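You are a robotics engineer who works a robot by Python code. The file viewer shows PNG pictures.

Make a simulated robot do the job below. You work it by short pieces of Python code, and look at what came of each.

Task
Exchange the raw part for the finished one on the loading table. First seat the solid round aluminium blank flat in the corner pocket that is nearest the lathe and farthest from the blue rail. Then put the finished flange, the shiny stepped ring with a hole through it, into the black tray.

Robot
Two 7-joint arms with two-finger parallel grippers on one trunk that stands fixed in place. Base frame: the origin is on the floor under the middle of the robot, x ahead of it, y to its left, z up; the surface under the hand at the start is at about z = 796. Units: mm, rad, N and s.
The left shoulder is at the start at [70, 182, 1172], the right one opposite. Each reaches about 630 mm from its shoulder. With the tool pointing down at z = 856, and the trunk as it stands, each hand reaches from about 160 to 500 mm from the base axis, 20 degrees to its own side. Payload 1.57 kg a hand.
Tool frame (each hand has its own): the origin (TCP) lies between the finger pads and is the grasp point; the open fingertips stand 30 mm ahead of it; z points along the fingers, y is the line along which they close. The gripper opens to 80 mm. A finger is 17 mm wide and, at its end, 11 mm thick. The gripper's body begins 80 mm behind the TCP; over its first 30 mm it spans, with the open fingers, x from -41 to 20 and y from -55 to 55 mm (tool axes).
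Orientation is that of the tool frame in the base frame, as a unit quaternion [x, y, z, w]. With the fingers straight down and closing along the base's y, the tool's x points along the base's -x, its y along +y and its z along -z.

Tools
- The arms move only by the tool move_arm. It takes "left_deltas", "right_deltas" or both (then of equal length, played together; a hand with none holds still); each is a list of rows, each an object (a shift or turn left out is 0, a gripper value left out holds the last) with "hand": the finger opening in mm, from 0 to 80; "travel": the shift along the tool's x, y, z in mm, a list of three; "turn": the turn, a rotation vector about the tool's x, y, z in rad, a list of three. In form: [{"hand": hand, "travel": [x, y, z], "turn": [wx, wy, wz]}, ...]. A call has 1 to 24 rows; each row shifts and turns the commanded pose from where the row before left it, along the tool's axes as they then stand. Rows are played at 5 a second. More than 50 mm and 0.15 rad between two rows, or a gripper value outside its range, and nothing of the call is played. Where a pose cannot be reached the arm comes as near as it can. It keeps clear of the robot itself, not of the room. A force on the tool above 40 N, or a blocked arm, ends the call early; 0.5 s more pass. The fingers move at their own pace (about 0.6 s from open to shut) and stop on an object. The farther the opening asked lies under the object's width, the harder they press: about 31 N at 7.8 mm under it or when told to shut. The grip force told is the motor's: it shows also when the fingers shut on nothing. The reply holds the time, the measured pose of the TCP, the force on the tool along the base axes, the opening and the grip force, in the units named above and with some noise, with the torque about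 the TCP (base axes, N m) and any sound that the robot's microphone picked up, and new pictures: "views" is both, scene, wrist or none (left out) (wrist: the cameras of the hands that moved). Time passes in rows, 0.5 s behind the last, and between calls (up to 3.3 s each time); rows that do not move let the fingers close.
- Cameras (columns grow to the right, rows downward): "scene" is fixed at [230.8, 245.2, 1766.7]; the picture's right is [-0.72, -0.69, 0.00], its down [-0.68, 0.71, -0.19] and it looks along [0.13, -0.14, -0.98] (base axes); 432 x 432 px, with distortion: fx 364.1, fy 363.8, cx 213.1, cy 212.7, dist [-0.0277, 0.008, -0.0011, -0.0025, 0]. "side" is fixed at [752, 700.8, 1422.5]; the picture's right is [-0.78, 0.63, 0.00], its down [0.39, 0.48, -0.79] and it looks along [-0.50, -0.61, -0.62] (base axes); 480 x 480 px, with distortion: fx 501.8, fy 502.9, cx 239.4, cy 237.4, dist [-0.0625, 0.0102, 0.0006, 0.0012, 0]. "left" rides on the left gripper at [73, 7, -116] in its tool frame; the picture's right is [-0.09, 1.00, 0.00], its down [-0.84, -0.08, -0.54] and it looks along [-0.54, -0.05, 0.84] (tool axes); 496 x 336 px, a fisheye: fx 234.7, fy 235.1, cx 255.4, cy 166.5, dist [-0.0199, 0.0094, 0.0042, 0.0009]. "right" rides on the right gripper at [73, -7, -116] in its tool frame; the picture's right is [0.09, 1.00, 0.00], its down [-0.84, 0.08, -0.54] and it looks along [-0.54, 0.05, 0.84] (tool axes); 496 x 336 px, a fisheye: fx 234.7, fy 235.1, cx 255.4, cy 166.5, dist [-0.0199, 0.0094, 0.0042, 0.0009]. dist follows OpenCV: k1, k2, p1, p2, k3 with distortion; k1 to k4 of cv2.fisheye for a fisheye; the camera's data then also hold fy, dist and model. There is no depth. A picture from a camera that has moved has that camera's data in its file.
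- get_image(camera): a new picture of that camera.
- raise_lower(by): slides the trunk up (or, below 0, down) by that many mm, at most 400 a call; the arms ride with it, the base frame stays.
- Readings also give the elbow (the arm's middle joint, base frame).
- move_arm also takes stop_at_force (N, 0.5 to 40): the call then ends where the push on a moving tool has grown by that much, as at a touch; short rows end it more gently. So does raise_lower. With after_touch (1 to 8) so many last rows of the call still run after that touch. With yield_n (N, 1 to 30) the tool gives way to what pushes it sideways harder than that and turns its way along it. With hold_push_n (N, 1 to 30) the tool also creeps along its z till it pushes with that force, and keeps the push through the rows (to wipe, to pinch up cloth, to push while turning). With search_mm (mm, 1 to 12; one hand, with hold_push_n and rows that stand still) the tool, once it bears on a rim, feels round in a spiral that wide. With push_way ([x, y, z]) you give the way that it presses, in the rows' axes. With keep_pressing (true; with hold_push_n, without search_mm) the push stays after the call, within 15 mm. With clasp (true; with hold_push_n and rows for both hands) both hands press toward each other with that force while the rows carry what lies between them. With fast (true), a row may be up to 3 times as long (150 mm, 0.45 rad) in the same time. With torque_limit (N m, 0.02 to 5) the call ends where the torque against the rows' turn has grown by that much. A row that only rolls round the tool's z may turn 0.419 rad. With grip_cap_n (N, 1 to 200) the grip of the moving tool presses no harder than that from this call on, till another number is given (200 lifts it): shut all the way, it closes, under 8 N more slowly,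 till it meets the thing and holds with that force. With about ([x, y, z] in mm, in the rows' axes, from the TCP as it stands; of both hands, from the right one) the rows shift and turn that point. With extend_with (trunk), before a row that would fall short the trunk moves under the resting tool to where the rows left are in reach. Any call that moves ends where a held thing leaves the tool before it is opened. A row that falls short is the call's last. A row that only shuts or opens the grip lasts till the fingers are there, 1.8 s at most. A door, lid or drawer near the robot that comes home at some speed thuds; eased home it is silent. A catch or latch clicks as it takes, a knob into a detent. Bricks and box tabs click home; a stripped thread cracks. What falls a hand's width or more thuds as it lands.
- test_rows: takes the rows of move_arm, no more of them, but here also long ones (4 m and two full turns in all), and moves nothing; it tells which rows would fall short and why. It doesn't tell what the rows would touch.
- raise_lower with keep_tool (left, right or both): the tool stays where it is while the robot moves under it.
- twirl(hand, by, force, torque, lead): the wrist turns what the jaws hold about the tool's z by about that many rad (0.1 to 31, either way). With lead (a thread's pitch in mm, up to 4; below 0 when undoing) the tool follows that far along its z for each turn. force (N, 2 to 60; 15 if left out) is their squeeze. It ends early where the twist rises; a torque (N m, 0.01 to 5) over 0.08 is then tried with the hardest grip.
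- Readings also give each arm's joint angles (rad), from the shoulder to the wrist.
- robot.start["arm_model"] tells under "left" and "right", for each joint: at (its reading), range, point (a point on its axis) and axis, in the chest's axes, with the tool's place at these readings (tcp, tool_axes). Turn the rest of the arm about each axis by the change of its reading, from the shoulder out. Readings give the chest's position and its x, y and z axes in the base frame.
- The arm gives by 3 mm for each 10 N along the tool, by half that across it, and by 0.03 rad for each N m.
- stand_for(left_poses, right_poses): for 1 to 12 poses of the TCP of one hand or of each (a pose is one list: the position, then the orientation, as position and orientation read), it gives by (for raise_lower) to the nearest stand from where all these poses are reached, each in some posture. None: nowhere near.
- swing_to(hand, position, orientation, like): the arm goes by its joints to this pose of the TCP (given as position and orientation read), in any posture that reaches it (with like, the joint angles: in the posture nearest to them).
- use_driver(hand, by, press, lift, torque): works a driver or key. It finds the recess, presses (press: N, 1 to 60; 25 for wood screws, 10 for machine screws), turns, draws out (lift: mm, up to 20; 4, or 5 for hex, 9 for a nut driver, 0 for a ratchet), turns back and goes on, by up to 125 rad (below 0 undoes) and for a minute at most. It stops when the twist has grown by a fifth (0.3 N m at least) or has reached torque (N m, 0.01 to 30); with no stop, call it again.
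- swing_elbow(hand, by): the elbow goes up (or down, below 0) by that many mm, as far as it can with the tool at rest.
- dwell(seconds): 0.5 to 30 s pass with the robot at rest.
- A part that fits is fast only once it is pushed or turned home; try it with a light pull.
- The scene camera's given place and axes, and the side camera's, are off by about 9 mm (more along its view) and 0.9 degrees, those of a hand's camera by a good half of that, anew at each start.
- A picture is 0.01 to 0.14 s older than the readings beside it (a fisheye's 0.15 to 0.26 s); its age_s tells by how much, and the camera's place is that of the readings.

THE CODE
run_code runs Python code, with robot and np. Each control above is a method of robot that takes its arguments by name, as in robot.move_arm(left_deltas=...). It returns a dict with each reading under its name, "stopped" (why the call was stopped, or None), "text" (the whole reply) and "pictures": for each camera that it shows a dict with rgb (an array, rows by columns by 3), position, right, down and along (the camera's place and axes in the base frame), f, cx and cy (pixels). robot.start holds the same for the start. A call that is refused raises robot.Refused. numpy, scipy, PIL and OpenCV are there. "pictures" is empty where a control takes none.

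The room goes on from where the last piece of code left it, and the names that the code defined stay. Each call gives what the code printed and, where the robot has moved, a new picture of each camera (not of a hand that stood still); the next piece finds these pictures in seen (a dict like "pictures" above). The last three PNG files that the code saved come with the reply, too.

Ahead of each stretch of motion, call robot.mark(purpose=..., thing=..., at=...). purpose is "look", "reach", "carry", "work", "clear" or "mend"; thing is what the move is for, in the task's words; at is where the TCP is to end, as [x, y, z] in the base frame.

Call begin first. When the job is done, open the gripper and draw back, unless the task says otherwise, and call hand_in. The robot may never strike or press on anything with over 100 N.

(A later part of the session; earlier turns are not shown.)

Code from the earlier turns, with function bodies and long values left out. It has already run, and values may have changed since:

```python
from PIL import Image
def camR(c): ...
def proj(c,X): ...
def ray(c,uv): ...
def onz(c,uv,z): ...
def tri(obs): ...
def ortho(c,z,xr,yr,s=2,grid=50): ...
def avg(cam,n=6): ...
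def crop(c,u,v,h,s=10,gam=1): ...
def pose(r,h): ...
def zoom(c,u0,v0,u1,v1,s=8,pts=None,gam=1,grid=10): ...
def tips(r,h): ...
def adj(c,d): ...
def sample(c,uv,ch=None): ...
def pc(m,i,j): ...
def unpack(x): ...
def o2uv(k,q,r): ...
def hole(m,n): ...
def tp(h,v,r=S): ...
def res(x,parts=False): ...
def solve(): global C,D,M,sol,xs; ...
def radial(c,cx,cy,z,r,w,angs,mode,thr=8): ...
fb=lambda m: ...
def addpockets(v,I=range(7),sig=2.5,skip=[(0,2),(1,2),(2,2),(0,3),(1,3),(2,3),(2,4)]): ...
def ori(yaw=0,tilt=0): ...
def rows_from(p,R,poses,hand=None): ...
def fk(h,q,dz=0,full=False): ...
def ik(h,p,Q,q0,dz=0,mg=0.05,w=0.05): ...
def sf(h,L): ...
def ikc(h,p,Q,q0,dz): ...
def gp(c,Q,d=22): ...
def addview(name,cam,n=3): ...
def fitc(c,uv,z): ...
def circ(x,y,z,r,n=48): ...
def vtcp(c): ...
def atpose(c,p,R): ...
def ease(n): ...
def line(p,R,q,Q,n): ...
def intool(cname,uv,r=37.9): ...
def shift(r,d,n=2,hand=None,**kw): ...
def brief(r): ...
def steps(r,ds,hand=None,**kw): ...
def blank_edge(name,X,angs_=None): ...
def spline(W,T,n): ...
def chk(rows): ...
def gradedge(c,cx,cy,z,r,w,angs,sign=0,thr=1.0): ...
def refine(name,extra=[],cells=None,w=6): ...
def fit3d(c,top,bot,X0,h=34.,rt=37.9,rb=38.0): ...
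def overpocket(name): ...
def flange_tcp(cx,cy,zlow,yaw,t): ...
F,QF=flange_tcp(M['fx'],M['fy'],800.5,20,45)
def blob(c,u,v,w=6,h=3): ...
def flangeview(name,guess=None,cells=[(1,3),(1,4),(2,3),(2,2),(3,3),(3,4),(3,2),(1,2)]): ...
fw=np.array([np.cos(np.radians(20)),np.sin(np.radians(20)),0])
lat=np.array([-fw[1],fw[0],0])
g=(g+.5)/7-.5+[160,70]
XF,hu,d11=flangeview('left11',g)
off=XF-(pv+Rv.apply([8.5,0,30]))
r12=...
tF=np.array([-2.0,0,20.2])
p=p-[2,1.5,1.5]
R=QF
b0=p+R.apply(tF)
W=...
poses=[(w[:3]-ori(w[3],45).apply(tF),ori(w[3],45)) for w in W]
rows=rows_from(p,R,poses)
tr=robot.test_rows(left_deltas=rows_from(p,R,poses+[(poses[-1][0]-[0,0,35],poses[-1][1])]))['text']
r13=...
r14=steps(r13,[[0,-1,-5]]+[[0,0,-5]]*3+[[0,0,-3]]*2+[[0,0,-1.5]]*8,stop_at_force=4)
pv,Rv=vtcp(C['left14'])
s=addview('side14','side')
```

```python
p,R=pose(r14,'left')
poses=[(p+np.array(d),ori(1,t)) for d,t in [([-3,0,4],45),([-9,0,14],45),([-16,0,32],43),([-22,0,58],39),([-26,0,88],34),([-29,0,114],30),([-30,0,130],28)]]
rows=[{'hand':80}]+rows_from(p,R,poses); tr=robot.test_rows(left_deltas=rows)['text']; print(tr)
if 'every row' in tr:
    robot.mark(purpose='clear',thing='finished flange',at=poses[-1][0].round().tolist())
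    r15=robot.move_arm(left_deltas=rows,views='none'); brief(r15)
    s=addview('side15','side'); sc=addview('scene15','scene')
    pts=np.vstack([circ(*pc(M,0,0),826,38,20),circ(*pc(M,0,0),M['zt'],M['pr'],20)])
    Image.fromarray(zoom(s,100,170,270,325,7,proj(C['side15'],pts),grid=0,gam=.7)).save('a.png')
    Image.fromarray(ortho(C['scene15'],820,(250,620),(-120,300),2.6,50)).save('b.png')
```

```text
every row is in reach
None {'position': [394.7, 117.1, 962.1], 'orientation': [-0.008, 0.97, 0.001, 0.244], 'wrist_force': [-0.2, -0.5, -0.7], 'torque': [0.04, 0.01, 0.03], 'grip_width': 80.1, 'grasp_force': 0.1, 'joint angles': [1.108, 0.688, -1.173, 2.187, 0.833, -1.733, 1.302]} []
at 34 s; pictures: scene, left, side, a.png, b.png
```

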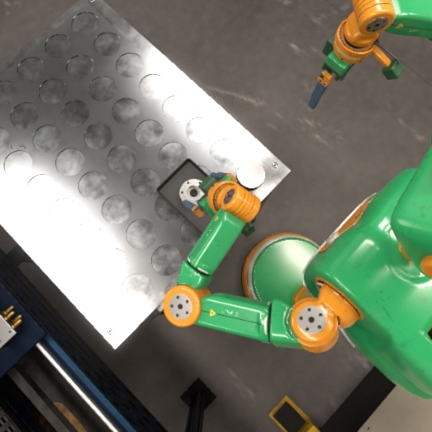

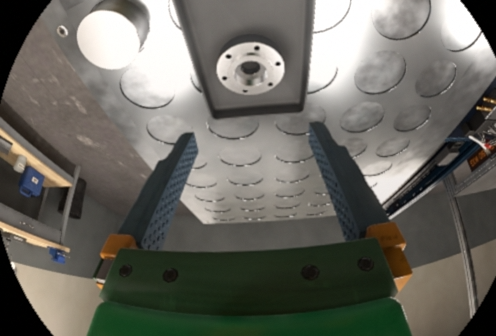

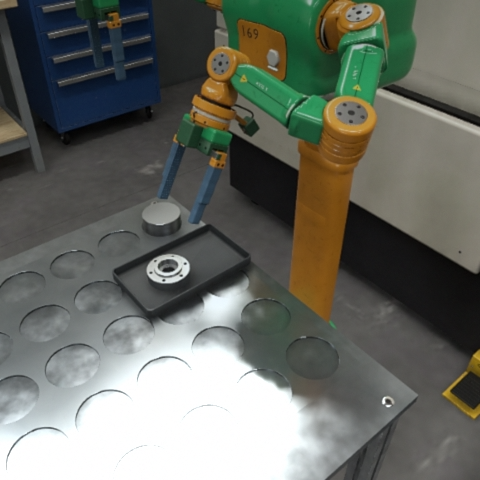

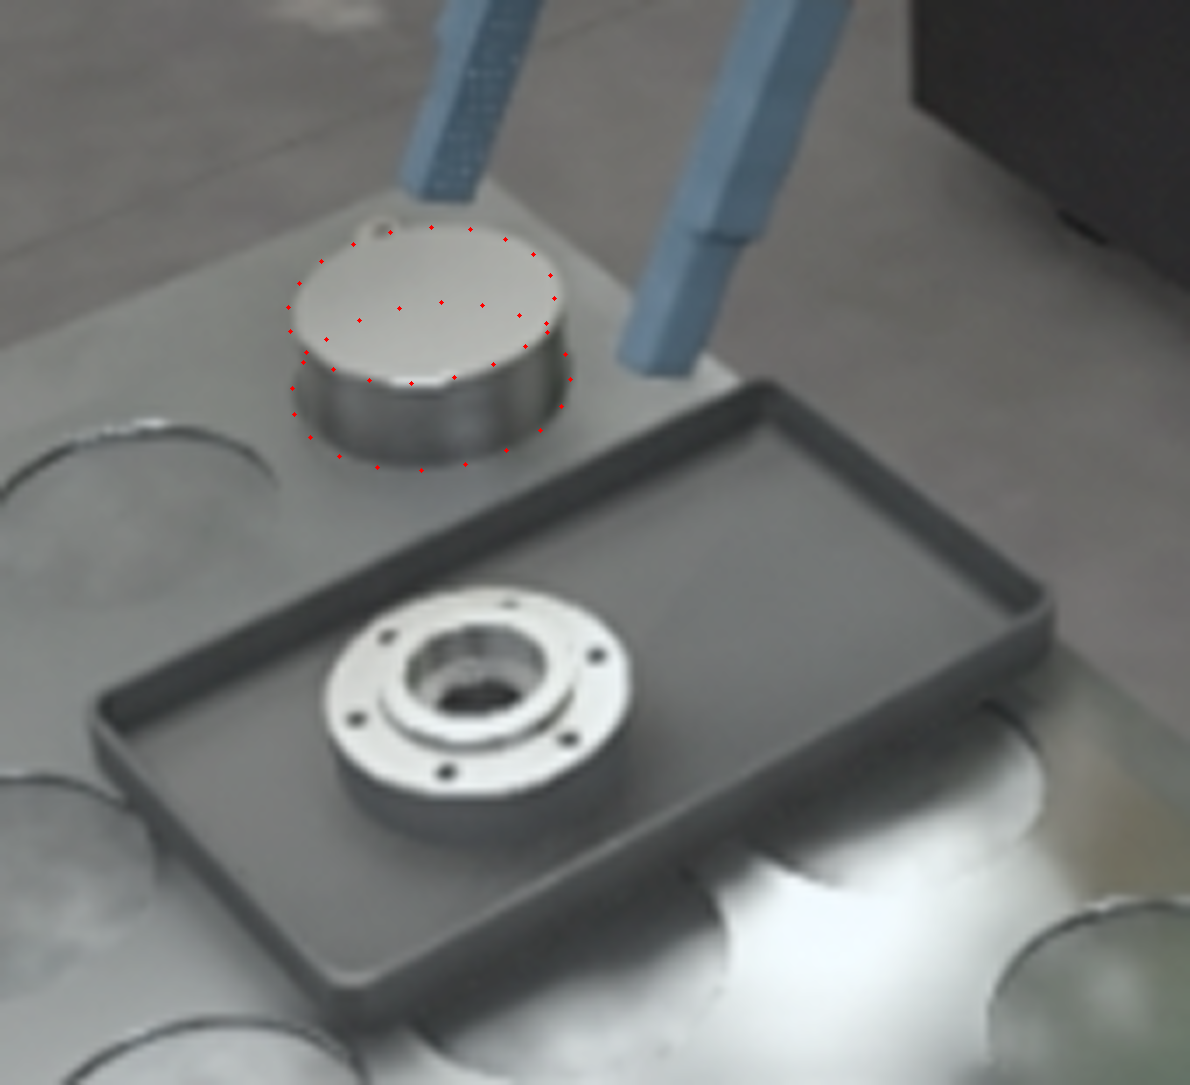

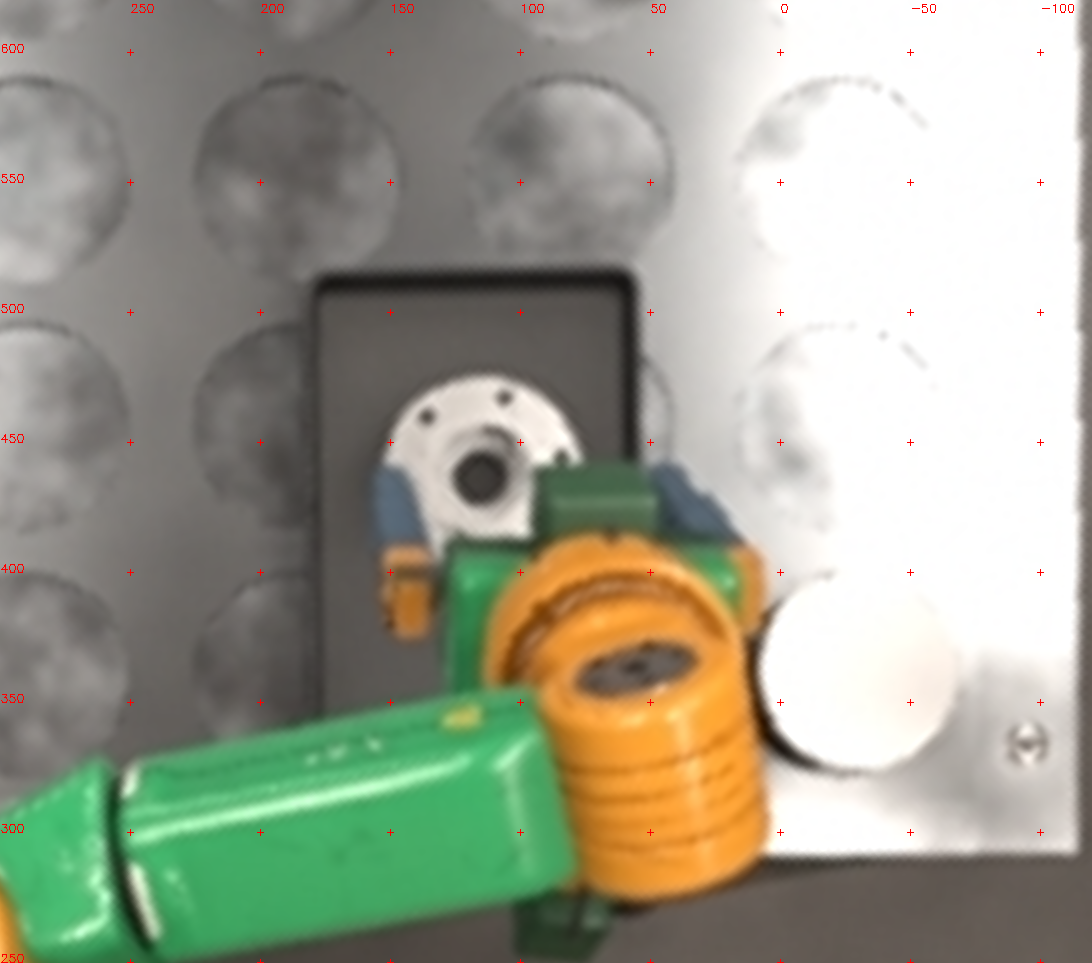

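Request:
hand_in()

```text
Handed in.
```

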